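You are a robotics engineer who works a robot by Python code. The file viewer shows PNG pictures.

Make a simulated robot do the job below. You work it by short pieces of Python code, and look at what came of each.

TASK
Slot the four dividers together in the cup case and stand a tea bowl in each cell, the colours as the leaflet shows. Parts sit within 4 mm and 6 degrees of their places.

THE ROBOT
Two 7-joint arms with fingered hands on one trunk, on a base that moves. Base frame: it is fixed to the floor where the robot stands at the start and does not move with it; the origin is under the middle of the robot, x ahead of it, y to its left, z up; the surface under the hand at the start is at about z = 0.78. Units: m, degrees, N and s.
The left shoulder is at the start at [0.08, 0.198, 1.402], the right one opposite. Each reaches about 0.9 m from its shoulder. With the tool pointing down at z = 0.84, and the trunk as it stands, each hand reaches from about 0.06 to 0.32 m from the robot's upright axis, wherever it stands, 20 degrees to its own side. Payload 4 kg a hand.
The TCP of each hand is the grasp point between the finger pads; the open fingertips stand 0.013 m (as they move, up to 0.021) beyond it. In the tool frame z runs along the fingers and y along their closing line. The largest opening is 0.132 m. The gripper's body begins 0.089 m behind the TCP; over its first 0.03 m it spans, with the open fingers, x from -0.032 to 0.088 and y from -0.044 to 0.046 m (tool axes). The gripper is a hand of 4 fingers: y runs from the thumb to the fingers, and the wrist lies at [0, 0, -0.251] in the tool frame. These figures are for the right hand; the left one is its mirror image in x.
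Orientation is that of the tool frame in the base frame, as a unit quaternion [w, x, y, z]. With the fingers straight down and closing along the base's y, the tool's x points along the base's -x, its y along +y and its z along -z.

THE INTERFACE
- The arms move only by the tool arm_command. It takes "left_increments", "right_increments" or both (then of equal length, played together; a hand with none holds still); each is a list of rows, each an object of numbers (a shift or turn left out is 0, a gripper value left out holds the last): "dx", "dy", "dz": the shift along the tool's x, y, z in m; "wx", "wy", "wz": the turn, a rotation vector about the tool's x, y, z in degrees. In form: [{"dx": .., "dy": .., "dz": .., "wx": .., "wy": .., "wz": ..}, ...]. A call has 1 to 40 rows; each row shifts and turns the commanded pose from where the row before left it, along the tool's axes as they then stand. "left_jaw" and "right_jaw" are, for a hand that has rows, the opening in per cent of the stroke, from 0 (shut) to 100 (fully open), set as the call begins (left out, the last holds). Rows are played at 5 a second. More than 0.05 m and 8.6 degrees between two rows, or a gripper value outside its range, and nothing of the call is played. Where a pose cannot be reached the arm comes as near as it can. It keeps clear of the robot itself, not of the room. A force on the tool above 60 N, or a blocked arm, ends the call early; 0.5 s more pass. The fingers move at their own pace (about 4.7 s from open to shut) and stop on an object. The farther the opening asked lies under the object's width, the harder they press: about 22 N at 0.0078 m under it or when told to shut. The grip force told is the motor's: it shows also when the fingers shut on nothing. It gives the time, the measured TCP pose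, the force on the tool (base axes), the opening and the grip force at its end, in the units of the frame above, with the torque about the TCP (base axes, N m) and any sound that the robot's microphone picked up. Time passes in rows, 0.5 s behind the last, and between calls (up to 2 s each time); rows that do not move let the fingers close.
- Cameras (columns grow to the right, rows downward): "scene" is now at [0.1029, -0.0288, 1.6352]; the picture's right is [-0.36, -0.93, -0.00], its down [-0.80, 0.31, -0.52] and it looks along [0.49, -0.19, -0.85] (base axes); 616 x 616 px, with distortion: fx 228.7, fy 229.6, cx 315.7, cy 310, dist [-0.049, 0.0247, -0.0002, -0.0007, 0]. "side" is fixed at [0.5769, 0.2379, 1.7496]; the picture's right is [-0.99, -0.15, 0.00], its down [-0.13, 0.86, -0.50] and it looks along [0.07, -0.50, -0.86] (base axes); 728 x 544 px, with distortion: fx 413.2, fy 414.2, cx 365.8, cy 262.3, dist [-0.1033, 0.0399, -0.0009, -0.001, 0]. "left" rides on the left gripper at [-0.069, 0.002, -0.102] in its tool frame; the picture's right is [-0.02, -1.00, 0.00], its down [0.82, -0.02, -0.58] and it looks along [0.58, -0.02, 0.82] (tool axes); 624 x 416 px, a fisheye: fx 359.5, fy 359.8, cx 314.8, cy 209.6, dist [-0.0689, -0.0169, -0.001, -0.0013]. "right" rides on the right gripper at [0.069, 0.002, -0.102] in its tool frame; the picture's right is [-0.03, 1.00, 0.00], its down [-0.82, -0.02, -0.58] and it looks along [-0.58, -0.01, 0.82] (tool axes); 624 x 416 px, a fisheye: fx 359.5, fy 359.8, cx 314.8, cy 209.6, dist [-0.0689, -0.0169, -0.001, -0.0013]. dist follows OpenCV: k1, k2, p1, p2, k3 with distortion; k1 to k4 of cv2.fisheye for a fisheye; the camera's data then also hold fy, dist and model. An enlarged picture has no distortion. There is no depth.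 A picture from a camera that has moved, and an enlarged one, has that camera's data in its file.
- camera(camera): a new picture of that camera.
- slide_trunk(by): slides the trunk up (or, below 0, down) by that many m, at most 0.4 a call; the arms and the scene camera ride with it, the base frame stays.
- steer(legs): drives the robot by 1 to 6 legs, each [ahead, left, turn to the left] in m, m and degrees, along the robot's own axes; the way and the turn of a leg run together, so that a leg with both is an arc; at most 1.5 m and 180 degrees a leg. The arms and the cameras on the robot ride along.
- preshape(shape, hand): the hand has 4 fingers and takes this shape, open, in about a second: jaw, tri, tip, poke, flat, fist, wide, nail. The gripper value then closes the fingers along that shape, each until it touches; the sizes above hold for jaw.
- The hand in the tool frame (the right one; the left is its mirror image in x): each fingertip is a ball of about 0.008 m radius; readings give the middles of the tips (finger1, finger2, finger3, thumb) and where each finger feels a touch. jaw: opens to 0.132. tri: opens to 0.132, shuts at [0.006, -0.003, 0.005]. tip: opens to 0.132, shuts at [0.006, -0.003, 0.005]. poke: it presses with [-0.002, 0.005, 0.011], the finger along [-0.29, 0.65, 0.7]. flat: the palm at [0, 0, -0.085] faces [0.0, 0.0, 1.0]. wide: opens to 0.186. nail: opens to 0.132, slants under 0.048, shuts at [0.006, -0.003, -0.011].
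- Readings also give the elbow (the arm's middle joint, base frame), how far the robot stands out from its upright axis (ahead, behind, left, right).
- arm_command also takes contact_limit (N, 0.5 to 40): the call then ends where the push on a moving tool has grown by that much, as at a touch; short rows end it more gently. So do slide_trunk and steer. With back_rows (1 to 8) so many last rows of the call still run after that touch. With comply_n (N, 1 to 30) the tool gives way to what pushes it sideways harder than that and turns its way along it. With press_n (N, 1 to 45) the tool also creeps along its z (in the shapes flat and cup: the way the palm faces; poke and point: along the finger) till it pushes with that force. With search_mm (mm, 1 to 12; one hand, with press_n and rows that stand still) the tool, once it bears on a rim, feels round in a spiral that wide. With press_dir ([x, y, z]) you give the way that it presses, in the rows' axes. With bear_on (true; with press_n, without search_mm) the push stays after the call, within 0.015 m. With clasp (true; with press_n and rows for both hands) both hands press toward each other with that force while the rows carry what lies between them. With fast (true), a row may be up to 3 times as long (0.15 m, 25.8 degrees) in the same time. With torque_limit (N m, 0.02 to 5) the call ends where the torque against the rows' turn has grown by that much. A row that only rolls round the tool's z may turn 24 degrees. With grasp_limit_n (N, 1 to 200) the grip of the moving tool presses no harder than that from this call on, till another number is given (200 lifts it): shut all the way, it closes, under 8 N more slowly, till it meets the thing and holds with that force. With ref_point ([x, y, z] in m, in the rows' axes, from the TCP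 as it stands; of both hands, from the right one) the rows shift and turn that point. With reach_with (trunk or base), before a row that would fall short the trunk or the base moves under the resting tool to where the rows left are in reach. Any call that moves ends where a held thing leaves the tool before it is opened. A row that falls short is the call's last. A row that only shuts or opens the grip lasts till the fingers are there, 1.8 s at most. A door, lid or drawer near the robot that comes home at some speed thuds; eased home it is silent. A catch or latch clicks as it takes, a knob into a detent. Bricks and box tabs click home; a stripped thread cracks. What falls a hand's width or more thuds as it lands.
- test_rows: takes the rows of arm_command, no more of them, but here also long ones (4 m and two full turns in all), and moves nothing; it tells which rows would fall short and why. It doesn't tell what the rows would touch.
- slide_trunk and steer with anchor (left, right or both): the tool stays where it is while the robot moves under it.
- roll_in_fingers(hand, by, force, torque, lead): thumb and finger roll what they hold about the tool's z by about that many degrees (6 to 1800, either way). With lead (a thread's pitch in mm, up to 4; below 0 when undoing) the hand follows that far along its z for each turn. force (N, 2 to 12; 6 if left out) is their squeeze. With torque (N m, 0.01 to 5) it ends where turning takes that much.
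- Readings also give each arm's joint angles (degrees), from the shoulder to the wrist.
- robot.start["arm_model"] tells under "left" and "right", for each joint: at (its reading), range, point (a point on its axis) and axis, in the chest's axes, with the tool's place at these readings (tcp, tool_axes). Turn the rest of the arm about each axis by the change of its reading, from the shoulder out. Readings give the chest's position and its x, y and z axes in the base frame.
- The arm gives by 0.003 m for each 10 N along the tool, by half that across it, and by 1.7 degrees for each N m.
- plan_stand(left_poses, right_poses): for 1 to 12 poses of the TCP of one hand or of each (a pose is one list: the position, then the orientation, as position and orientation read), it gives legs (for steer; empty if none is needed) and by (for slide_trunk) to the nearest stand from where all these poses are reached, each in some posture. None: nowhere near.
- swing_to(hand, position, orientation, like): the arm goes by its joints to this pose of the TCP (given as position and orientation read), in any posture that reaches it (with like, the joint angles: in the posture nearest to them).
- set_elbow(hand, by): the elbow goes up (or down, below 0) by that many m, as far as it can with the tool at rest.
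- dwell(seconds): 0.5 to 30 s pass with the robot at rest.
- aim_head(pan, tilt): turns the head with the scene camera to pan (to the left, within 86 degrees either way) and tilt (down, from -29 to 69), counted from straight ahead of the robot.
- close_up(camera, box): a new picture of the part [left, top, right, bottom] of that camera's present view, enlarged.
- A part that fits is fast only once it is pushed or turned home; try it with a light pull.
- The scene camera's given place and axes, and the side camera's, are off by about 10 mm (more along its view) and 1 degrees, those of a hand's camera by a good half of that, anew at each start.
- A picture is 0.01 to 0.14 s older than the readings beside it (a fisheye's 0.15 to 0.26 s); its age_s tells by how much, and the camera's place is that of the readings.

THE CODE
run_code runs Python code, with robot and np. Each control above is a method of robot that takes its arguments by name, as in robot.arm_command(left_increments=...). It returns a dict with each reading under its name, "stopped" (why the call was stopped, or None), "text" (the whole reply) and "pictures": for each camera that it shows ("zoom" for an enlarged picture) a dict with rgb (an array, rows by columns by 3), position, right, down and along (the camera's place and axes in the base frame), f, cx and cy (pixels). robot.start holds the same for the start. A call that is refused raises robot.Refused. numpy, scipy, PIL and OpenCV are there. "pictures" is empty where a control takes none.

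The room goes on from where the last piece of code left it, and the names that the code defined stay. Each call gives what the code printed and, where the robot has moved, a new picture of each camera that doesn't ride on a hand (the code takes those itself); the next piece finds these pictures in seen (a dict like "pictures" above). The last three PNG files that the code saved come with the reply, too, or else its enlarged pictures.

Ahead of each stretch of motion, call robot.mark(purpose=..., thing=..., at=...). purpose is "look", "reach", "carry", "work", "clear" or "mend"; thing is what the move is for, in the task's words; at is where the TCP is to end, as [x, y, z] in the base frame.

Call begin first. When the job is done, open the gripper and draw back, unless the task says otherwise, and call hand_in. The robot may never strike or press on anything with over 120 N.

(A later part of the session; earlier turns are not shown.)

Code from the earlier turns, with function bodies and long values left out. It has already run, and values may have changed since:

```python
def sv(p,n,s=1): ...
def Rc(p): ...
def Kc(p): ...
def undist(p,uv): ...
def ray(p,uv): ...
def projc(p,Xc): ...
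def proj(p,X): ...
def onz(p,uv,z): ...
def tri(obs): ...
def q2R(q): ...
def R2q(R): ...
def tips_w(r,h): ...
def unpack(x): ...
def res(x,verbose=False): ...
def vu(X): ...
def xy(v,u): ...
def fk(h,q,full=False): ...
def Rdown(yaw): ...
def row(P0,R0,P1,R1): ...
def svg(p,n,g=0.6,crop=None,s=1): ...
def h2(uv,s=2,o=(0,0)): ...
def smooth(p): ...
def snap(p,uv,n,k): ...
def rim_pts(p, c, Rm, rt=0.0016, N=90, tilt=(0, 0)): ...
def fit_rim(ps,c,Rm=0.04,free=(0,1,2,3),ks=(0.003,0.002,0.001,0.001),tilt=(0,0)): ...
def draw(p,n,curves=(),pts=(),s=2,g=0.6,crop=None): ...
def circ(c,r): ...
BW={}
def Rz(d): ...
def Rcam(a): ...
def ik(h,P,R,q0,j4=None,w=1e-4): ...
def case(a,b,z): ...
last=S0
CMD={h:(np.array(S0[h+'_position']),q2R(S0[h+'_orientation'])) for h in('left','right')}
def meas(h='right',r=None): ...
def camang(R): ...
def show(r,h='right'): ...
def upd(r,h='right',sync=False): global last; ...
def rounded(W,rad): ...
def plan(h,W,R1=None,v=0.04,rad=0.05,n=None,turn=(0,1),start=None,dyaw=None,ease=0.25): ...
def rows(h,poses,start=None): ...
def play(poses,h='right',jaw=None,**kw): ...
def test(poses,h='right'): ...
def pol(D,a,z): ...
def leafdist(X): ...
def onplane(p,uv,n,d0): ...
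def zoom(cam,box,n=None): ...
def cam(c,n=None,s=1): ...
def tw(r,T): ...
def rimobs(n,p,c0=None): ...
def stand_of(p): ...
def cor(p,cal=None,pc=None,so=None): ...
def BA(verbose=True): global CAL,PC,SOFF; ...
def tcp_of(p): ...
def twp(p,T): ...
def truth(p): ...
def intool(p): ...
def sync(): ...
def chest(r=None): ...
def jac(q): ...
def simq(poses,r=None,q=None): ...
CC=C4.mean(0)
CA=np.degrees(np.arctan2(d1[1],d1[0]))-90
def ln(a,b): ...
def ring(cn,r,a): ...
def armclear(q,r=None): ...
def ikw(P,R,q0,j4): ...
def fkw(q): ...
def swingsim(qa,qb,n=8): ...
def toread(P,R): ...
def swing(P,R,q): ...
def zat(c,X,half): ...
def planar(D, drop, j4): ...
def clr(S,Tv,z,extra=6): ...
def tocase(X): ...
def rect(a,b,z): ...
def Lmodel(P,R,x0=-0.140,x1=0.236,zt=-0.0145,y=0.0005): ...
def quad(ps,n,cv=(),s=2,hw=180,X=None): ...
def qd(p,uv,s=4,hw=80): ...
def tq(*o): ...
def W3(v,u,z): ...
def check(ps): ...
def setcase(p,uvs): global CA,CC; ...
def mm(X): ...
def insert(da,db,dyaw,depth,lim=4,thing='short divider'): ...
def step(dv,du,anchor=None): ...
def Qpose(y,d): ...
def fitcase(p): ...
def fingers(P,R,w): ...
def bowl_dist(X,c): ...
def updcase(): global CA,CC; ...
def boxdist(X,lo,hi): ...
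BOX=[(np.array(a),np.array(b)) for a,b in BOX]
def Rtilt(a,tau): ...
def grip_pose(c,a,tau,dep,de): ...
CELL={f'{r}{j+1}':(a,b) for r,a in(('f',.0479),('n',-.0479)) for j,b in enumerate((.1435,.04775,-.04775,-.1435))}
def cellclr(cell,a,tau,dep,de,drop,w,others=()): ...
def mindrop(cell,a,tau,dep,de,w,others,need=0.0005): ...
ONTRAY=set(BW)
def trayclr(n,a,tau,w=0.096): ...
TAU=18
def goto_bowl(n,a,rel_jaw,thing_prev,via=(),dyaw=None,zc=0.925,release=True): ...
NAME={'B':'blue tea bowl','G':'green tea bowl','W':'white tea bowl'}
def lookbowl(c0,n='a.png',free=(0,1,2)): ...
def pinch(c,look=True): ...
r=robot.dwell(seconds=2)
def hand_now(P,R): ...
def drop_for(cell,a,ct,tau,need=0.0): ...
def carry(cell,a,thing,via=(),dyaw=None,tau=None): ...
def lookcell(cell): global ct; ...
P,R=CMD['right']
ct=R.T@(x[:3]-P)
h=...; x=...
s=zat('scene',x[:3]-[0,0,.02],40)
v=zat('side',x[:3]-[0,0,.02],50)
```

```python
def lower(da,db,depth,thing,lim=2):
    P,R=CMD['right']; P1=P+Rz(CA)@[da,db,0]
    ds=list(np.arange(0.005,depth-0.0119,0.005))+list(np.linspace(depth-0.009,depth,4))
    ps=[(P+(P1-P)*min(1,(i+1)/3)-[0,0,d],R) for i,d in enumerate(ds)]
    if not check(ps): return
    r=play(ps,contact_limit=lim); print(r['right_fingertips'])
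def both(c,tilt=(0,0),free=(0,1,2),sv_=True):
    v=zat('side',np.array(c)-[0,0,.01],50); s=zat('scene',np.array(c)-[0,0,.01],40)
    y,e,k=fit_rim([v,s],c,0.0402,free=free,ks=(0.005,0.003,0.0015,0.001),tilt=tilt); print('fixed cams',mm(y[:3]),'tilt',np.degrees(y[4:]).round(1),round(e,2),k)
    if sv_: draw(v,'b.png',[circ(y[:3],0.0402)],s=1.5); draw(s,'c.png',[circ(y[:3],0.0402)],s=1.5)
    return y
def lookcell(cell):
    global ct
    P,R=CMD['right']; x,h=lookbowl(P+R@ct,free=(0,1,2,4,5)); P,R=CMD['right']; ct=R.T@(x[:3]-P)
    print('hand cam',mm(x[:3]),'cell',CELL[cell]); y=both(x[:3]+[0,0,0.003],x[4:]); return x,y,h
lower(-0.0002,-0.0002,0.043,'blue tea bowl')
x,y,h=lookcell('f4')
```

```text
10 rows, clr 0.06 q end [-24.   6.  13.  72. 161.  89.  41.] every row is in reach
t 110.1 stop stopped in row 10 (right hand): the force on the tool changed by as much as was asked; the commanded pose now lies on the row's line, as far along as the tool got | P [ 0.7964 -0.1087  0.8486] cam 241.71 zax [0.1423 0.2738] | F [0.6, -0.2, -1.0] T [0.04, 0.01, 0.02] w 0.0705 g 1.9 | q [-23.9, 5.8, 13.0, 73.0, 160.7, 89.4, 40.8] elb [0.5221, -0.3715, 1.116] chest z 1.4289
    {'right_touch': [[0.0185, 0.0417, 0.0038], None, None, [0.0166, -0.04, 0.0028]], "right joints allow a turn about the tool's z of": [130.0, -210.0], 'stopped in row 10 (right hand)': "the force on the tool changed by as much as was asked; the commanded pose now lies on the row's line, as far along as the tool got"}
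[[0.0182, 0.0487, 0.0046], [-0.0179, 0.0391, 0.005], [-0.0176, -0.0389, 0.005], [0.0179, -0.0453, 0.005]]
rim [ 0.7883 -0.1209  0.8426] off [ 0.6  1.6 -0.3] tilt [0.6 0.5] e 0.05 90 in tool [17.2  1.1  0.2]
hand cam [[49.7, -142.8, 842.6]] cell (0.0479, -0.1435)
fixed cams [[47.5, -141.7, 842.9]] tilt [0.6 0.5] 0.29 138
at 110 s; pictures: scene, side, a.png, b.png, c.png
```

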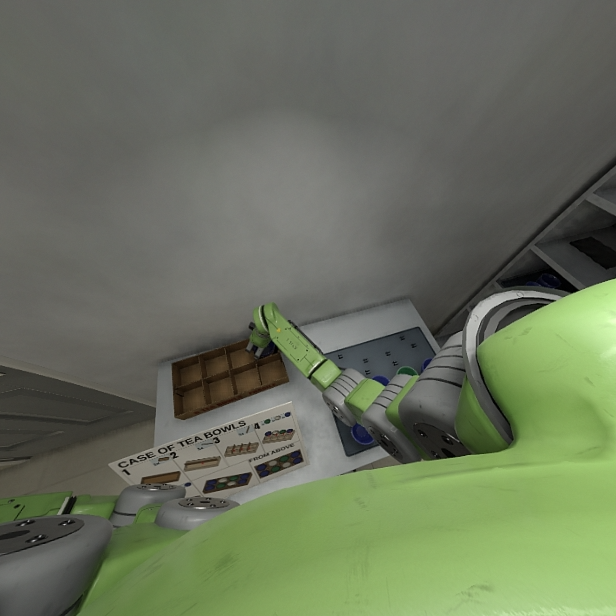

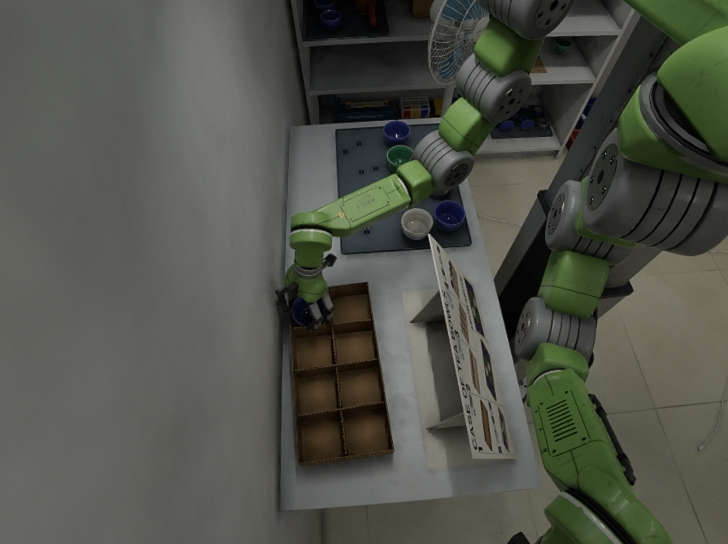

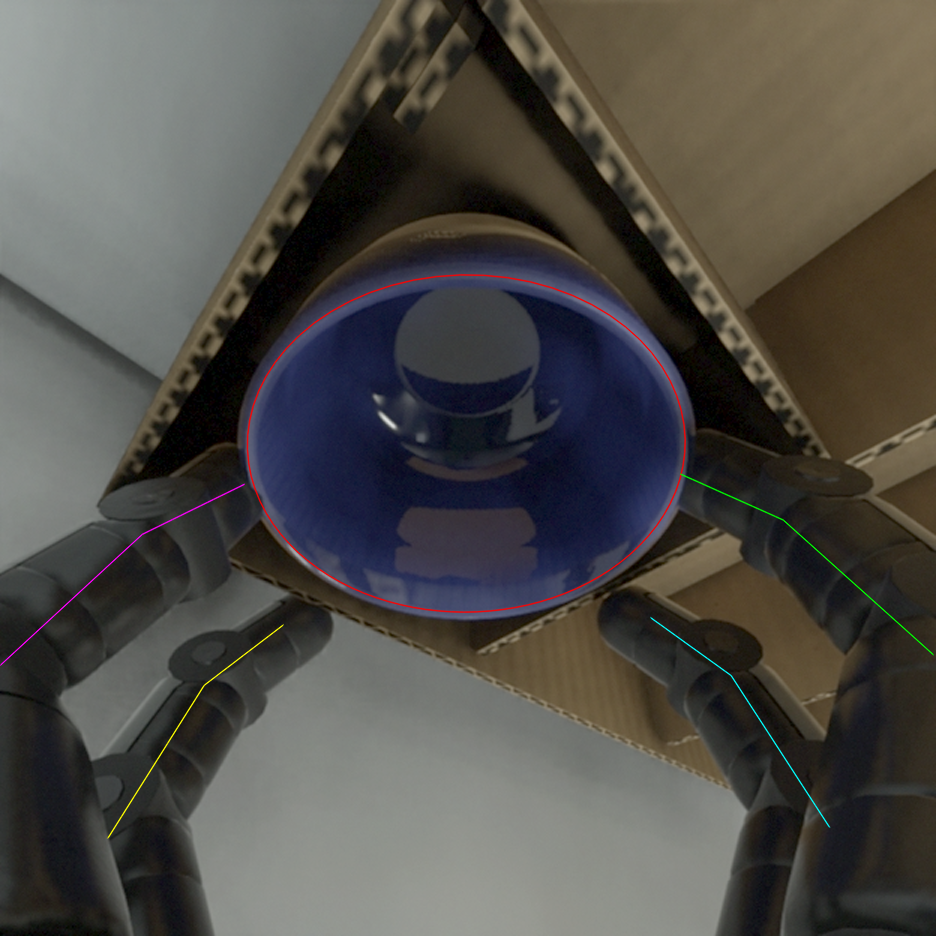

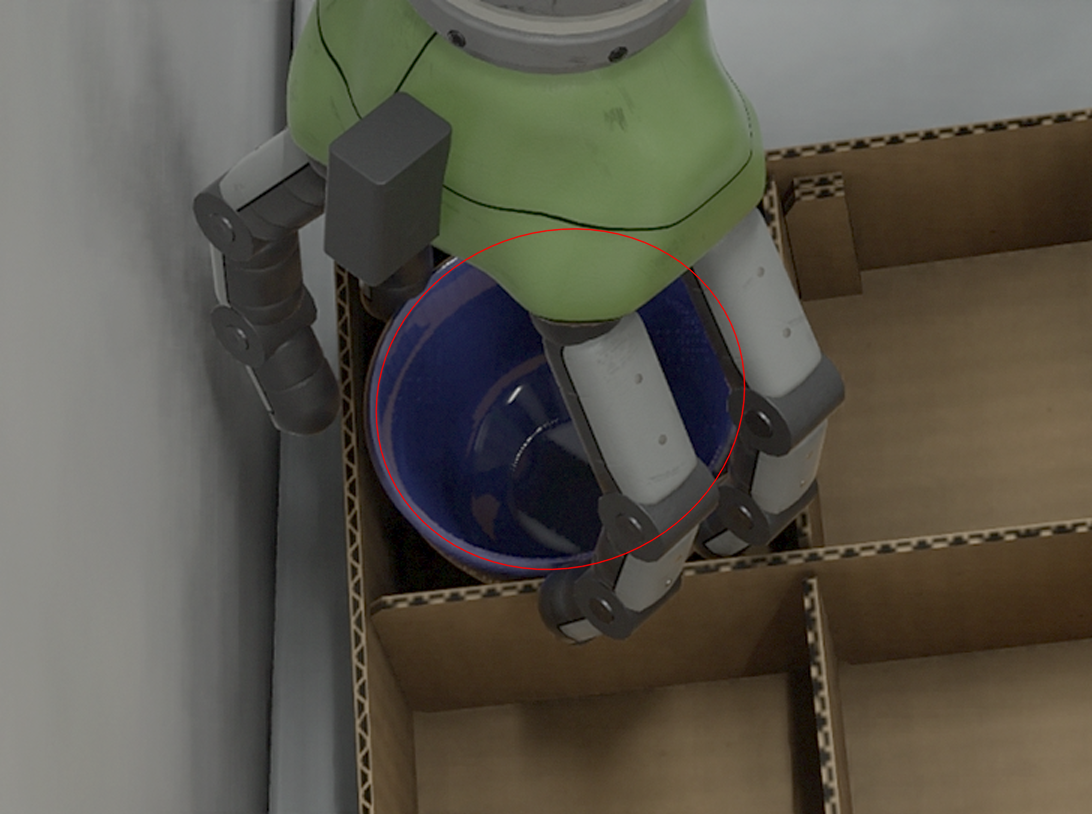

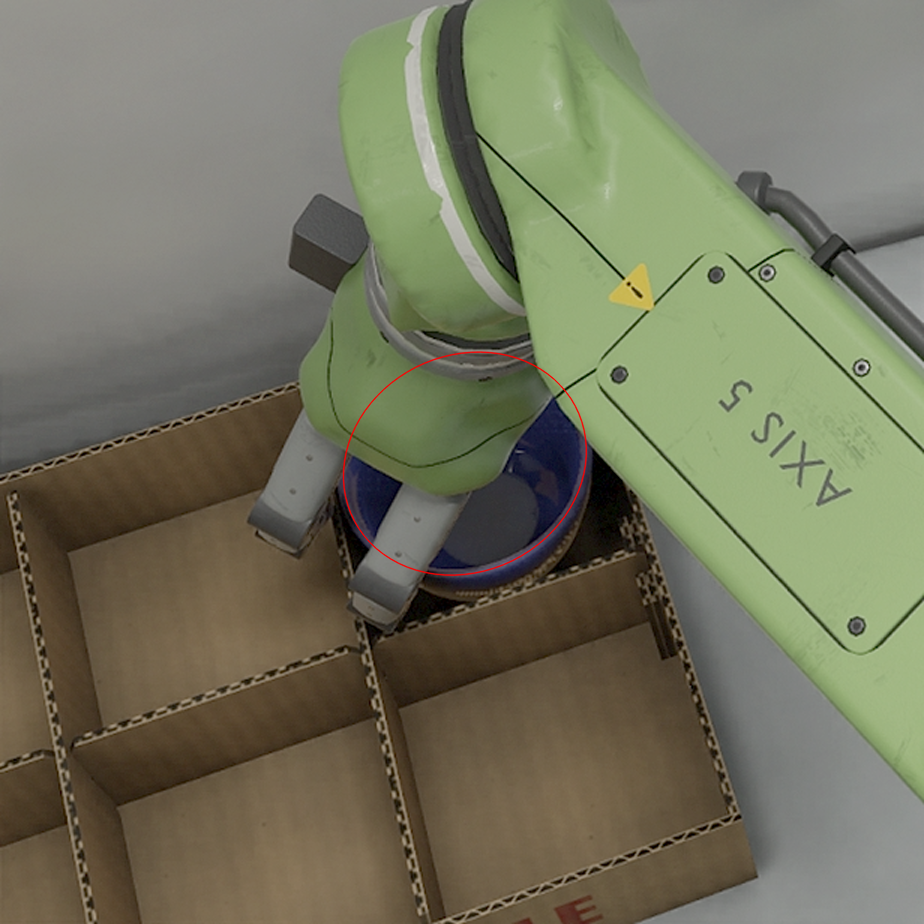

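```python
import inspect
print(BOX); print(CELL); print(CC,CA); print(BW); print(NAME)
v,s=zoom('side',[250,275,450,475]),zat('scene',case(0,0,0.83),65)
svg(v,'a.png',s=1.5); svg(s,'b.png',s=1.5); svg(cam('right'),'c.png',s=1.5)
```

```text
[(array([ 0.0943, -0.1935,  0.78  ]), array([0.0973, 0.1935, 0.847 ])), (array([-0.0973, -0.1935,  0.78  ]), array([-0.0943,  0.1935,  0.847 ])), (array([-0.0973,  0.1905,  0.78  ]), array([0.0973, 0.1935, 0.847 ])), (array([-0.0973, -0.1935,  0.78  ]), array([ 0.0973, -0.1905,  0.847 ])), (array([-0.0015, -0.19  ,  0.78  ]), array([0.0015, 0.19  , 0.842 ])), (array([-0.016 ,  0.1845,  0.78  ]), array([0.016, 0.19 , 0.837])), (array([-0.016, -0.19 ,  0.78 ]), array([ 0.016 , -0.1845,  0.837 ])), (array([-0.093, -0.097,  0.78 ]), array([ 0.093, -0.094,  0.842])), (array([-0.093 , -0.0015,  0.78  ]), array([0.093 , 0.0015, 0.842 ])), (array([-0.093,  0.094,  0.78 ]), array([0.093, 0.097, 0.842]))]
{'f1': (0.0479, 0.1435), 'f2': (0.0479, 0.04775), 'f3': (0.0479, -0.04775), 'f4': (0.0479, -0.1435), 'n1': (-0.0479, 0.1435), 'n2': (-0.0479, 0.04775), 'n3': (-0.0479, -0.04775), 'n4': (-0.0479, -0.1435)}
[0.6991 0.0012 0.8468] 16.943155155206277
{'W1': array([ 0.5568, -0.4116,  0.8418]), 'Bl1': array([ 0.4715, -0.4519,  0.8418]), 'Bl2': array([ 0.6015, -0.5347,  0.8418]), 'Bl3': array([ 0.7332, -0.6717,  0.8418]), 'Bl4': array([ 0.6506, -0.7469,  0.8418]), 'G1': array([ 0.6262, -0.6416,  0.8418]), 'G2': array([ 0.521 , -0.6658,  0.8418]), 'W2': array([ 0.5077, -0.5721,  0.8418])}
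{'B': 'blue tea bowl', 'G': 'green tea bowl', 'W': 'white tea bowl'}
at 110 s; pictures: a.png, b.png, c.png
```

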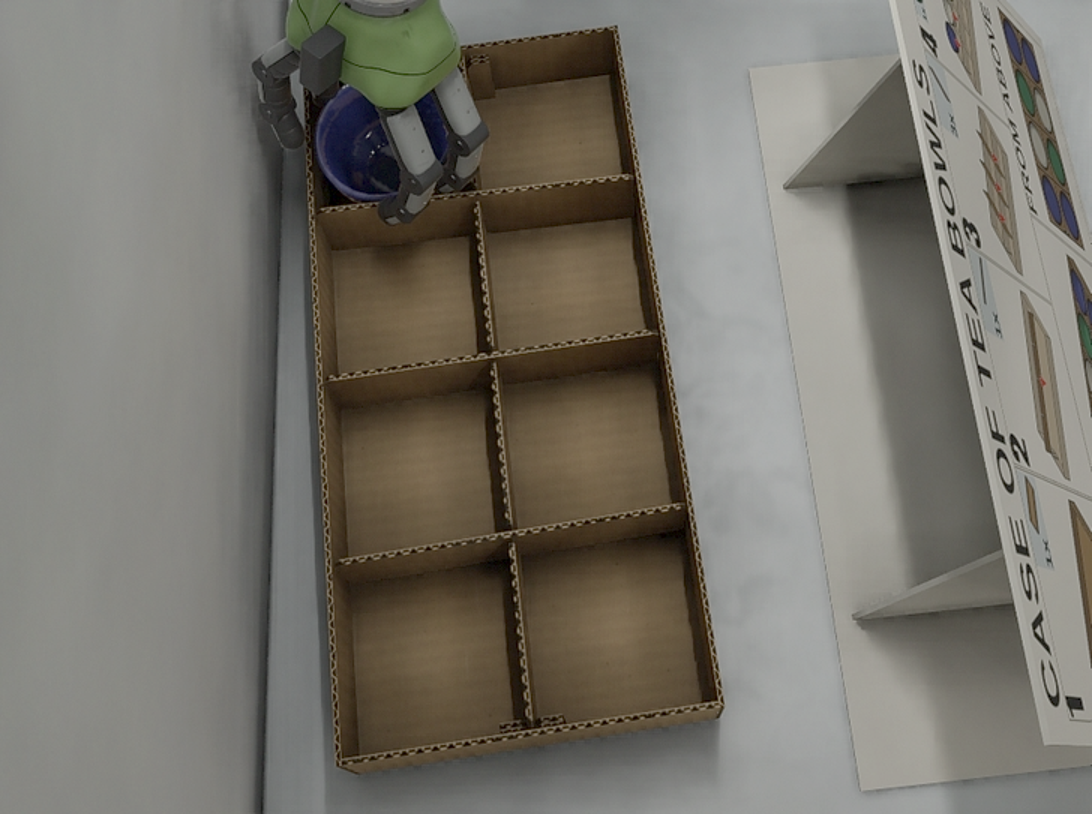

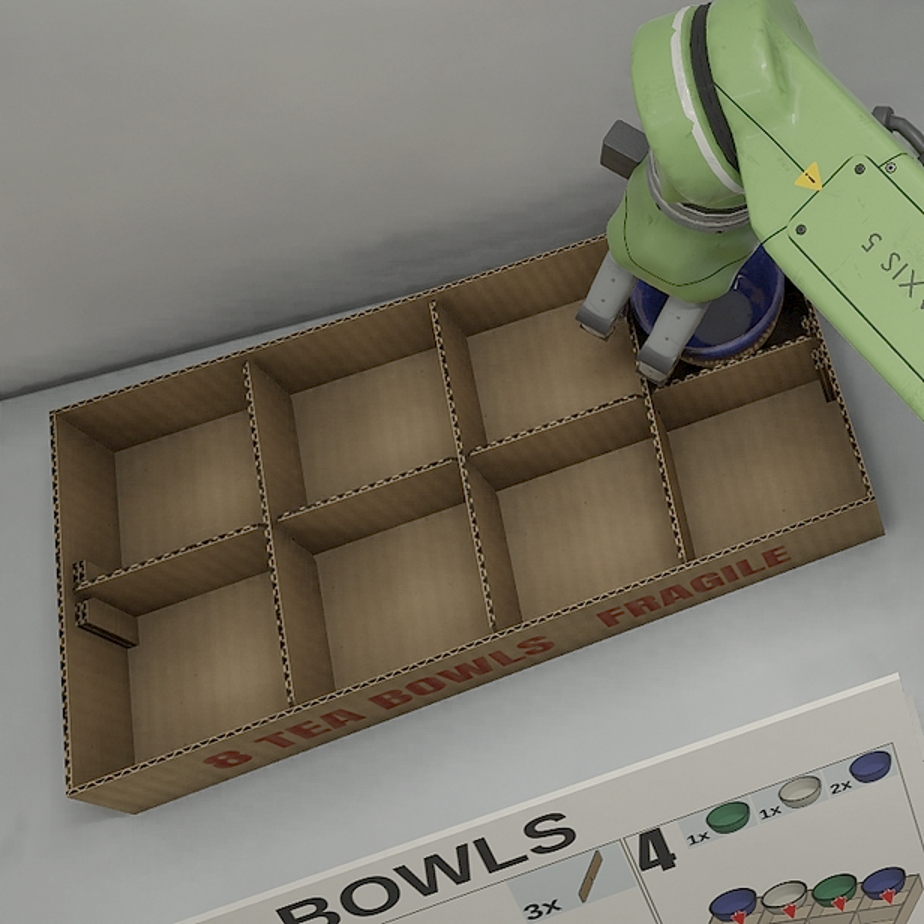

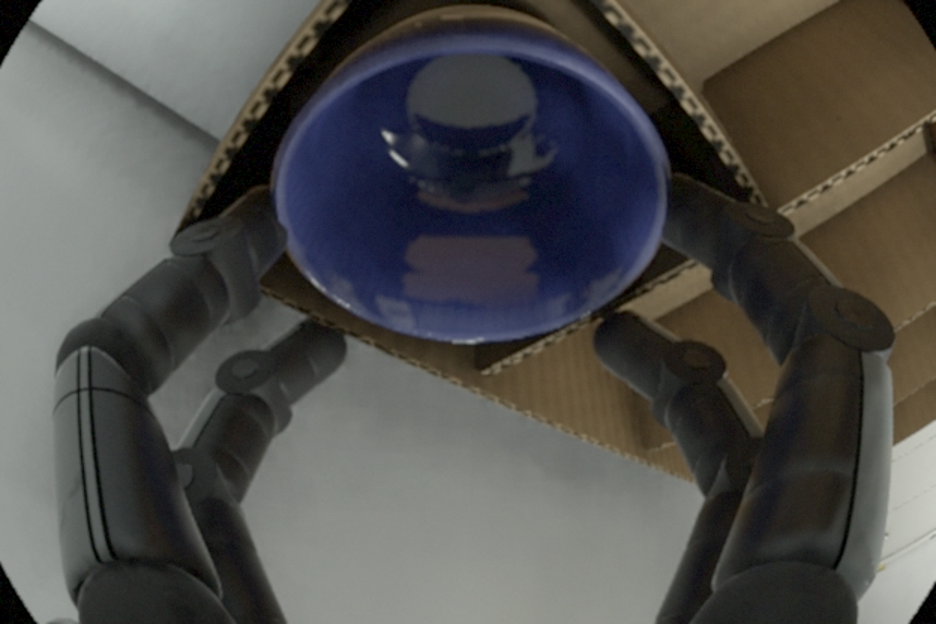

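```python
sync(); P,R=CMD['right']
robot.mark(purpose='clear',thing='blue tea bowl',at=np.r_[P[:2],0.9].tolist())
r=play([(P,R)],jaw=0.081); print(r['right_fingertips'],r.get('right_touch'))
x,h=lookbowl(case(*CELL['f4'],0.839),free=(0,1,2,4,5)); print(mm(x[:3])); y=both(x[:3],free=(0,1,2))
```

```text
t 112.0 stop None | P [ 0.7977 -0.1098  0.8506] cam 241.61 zax [0.1426 0.2738] | F [0.2, -0.1, 0.4] T [0.04, -0.01, 0.01] w 0.0776 g 0.1 | q [-23.7, 5.5, 13.3, 73.4, 160.5, 90.0, 40.5] elb [0.5231, -0.376, 1.1177] chest z 1.4289
    {'left_mean force': [0.02, -0.13, -0.04], 'right_mean force': [-0.3, 0.24, -0.44], 'right_touch': [None, None, None, [0.0238, -0.0572, -0.0031]], "right joints allow a turn about the tool's z of": [130.0, -210.0]}
[[0.0185, 0.0494, 0.0046], [-0.0181, 0.0427, 0.0056], [-0.0178, -0.0443, 0.0056], [0.0178, -0.0514, 0.0053]] [None, None, None, [0.0238, -0.0572, -0.0031]]
rim [ 0.79   -0.1217  0.8424] off [3.2 0.4 3.4] tilt [-0.2  0.2] e 0.04 90 in tool [16.5 -0.5  3. ]
[[51.1, -144.0, 842.4]]
fixed cams [[49.3, -142.3, 840.8]] tilt [0. 0.] 0.2 136
at 112 s; pictures: scene, side, a.png, b.png, c.png
```

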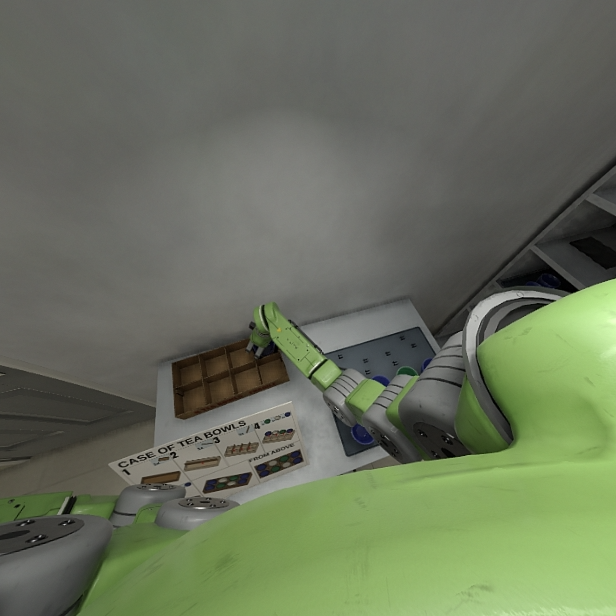

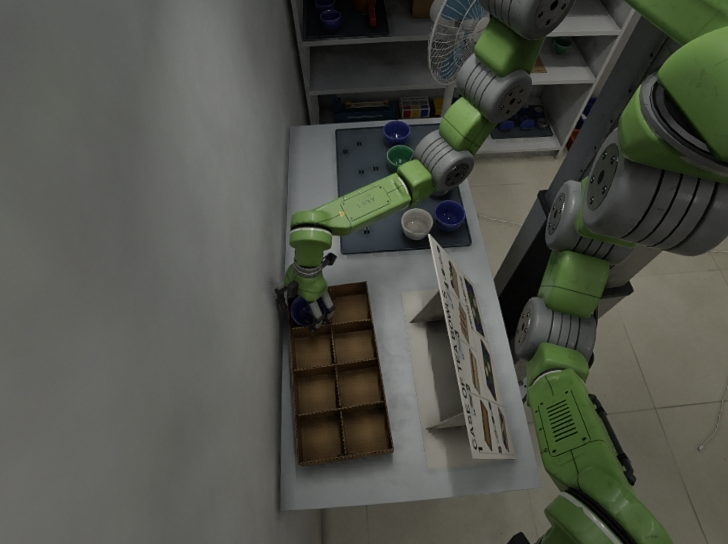

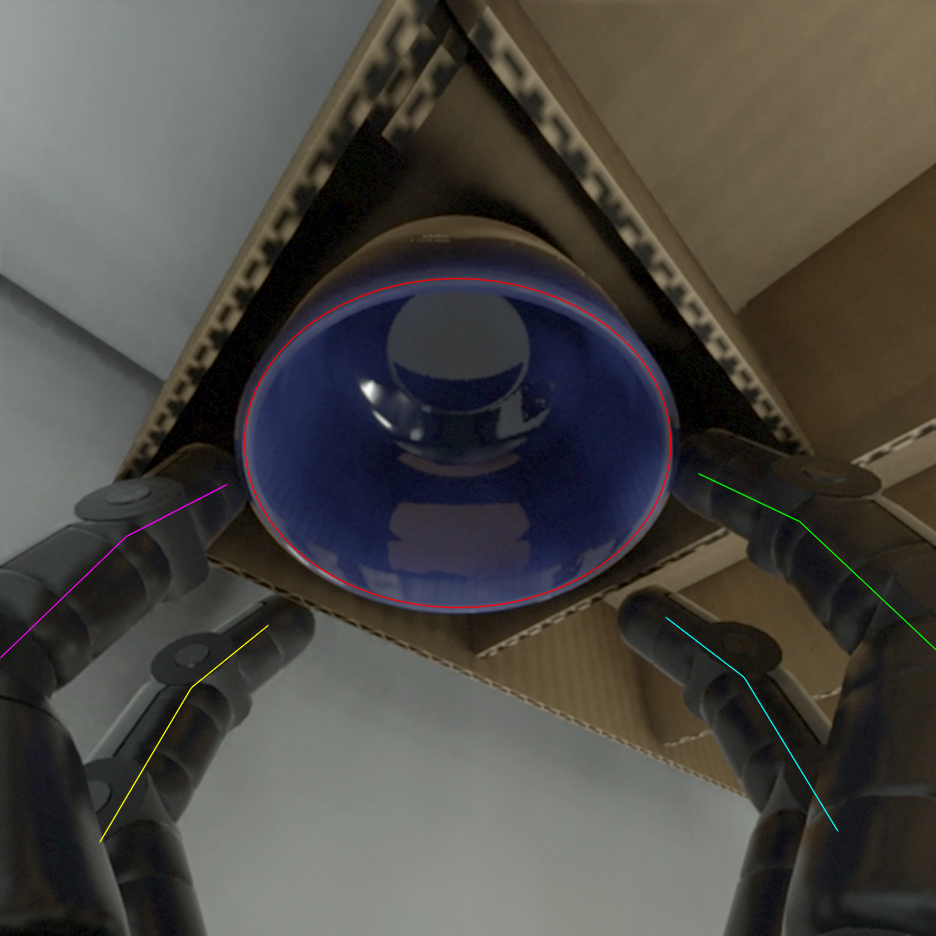

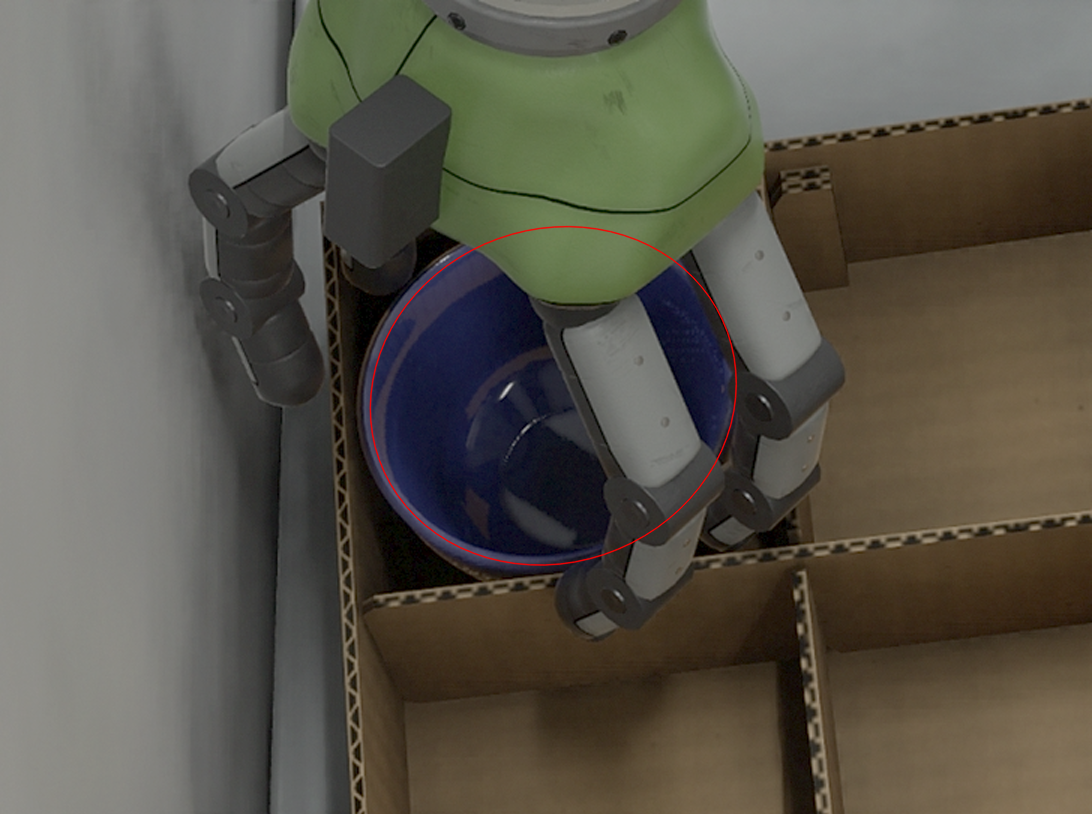

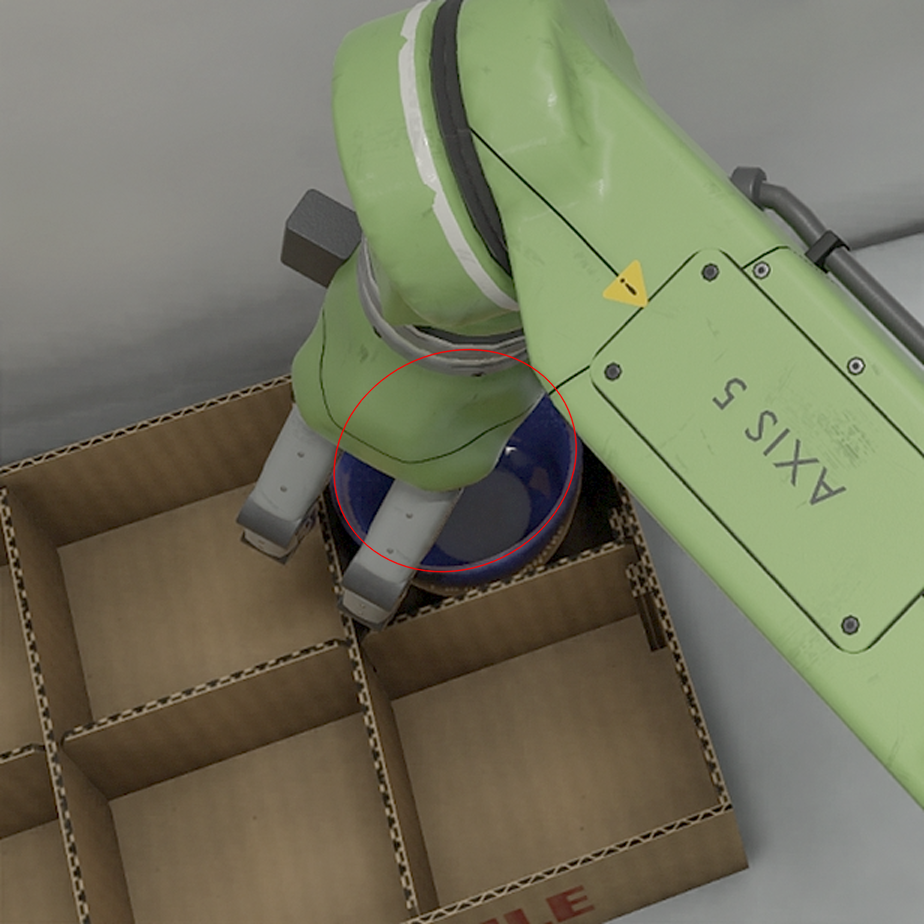

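```python
ONTRAY.discard('Bl3'); print(ONTRAY)
updcase(); print(CC,CA)
P,R=CMD['right']; print(P, mm(x[:3]))
for tau in (18,21,24,27):
    ctt=np.array([0.018,0,0.005])+Rtilt(0,tau).T@np.array([0.003,0,0.003])
    RT=Rtilt(CA+225,tau); 
    for c in('f3','f2'):
        T=case(*CELL[c],0.84)-RT@ctt
        ps=plan('right',[P+[0,0,.07],T+[0,0,.075],T],RT); q=simq(ps)
        print(tau,c,np.array(q)[:,4].max().round(1),q[-1].round(0),test(ps),min(armclear(k) for k in q),mindrop(CELL[c],225,tau,0.003,0.003,0.084,['f4']))
for a in range(180,320,15): print(a,[round(trayclr(n,a,22)*1000,1) for n in('G1','G2','W2','W1')])
```

```text
{'Bl2', 'W2', 'Bl1', 'G1', 'W1', 'Bl4', 'G2'}
case moved [-0.5 -0.6] -0.02 0.29 91
[0.6987 0.0006 0.8468] 16.925404012033916
[ 0.7966 -0.1085  0.8504] [[51.7, -143.6, 842.4]]
18 f3 159.6 [-35.  17.   9.  63. 160.  84.  54.] every row is in reach 0.03 8
18 f2 160.6 [-44.  35.   1.  44. 161.  73.  67.] every row is in reach 0.043 8
21 f3 161.5 [-35.  14.   9.  65. 161.  80.  55.] every row is in reach 0.028 5
21 f2 161.3 [-44.  31.   2.  49. 161.  71.  68.] every row is in reach 0.039 5
24 f3 163.5 [-34.  12.   9.  68. 164.  77.  55.] every row is in reach 0.026 3
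24 f2 162.2 [-44.  27.   3.  52. 162.  69.  68.] every row is in reach 0.028 3
27 f3 164.0 [-34.  10.   8.  71. 164.  74.  56.] every row is in reach 0.024 4
27 f2 163.3 [-44.  24.   4.  55. 163.  66.  69.] every row is in reach 0.018 4
180 [np.float64(3.8), np.float64(-9.6), np.float64(-9.2), np.float64(19.8)]
195 [np.float64(0.7), np.float64(-9.0), np.float64(-9.4), np.float64(23.3)]
210 [np.float64(4.0), np.float64(-3.6), np.float64(-3.2), np.float64(23.0)]
225 [np.float64(1.3), np.float64(1.4), np.float64(8.7), np.float64(28.8)]
240 [np.float64(3.7), np.float64(0.8), np.float64(1.6), np.float64(25.7)]
255 [np.float64(11.6), np.float64(1.0), np.float64(1.1), np.float64(11.5)]
270 [np.float64(3.1), np.float64(3.6), np.float64(1.1), np.float64(-1.1)]
285 [np.float64(0.7), np.float64(0.6), np.float64(-5.4), np.float64(-9.6)]
300 [np.float64(3.0), np.float64(4.8), np.float64(-4.8), np.float64(-8.3)]
315 [np.float64(0.9), np.float64(0.8), np.float64(2.6), np.float64(-5.5)]
at 112 s; pictures: scene, side, 341_zoom.png, 343_zoom.png
```

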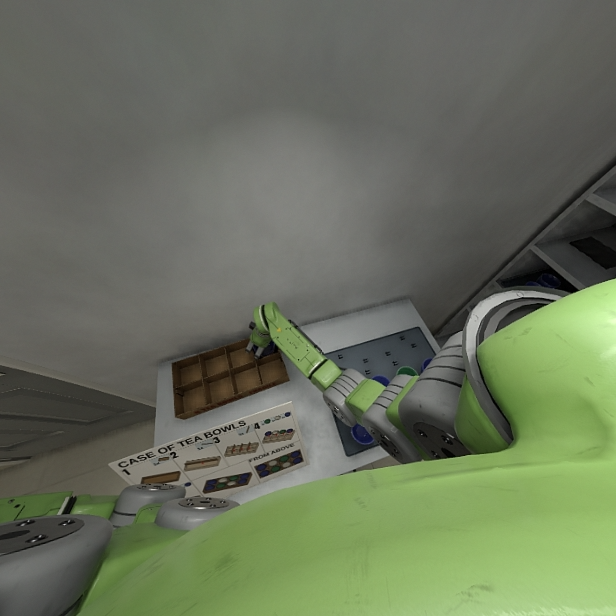

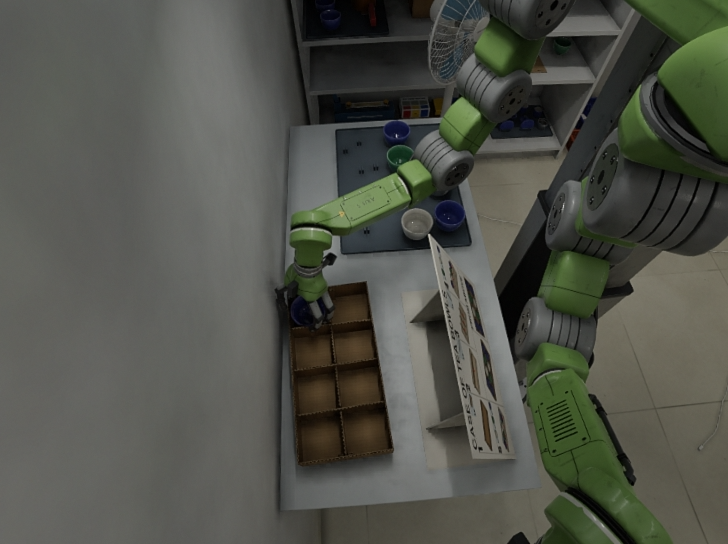

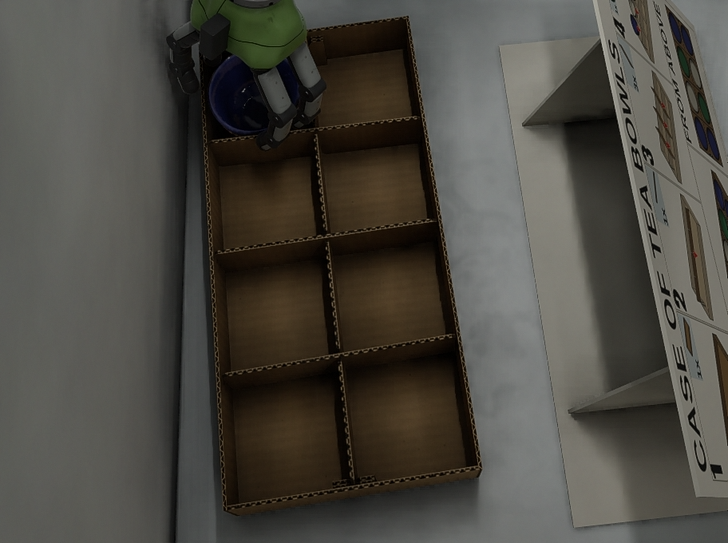

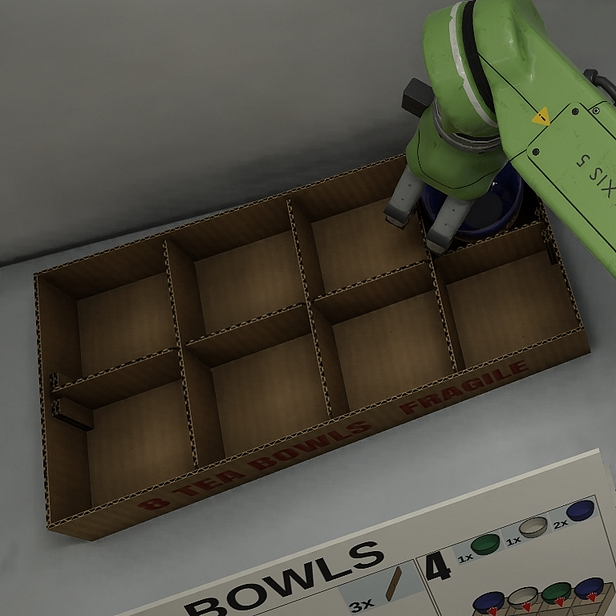

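```python
TAU=23; DE=0.003; DEP=0.003
def goto_bowl(n,a,via=(),dyaw=None,zc=0.925,jaw=None,go=True,hov=0.032):
    P,R=CMD['right']; G,RG=grip_pose(BW[n],a,TAU,DEP,DE)
    ps=plan('right',[np.r_[P[:2],zc],*via,np.r_[G[:2],zc],G+[0,0,hov]],RG,v=0.046,rad=[0.04]+[0.1]*len(via)+[0.04],turn=(0.1,0.92),ease=0.2,dyaw=dyaw)
    if not check(ps+[(G,RG)]) or not go: return False
    robot.mark(purpose='reach',thing=NAME[n[0]],at=G.tolist())
    r=play(ps,jaw=jaw); return not r['stopped']
def pinch(c,jaw=0.069,op=0.096):
    P,R=CMD['right']; G,RG=grip_pose(c,camang(R),TAU,DEP,DE)
    ps=plan('right',[np.r_[G[:2],G[2]+0.015],G],RG,v=0.011,rad=0.01); play(ps,jaw=op)
    r=play([ps[-1]]*2,jaw=jaw); print(r['right_fingertips'])
if goto_bowl('G1',255):
    x,h=lookbowl(BW['G1']); updcase(); y=both(case(*CELL['f4'],0.8383))
```

```text
17 rows, clr 0.063 q end [ 76. -20.  35.  75. 147. 134. -92.] every row is in reach
t 116.3 stop None | P [ 0.6345 -0.6258  0.8838] cam 255.42 zax [0.1    0.3772] | F [-1.3, 0.3, 0.5] T [-0.03, -0.02, -0.03] w 0.0809 g 0.1 | q [75.1, -23.5, 41.1, 77.1, 141.3, 142.9, -97.0] elb [0.4519, -0.4589, 1.1262] chest z 1.4295
    {"right joints allow a turn about the tool's z of": [280.0, -80.0]}
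rim [ 0.6245 -0.6417  0.8409] off [-1.7 -0.1 -0.9] tilt [0. 0.] e 0.11 90 in tool [35.   4.1 32. ]
case moved [ 0.1 -0. ] 0.01 0.5 100
fixed cams [[50.0, -142.1, 840.4]] tilt [0. 0.] 0.32 180
at 116 s; pictures: scene, side, a.png, b.png, c.png
```

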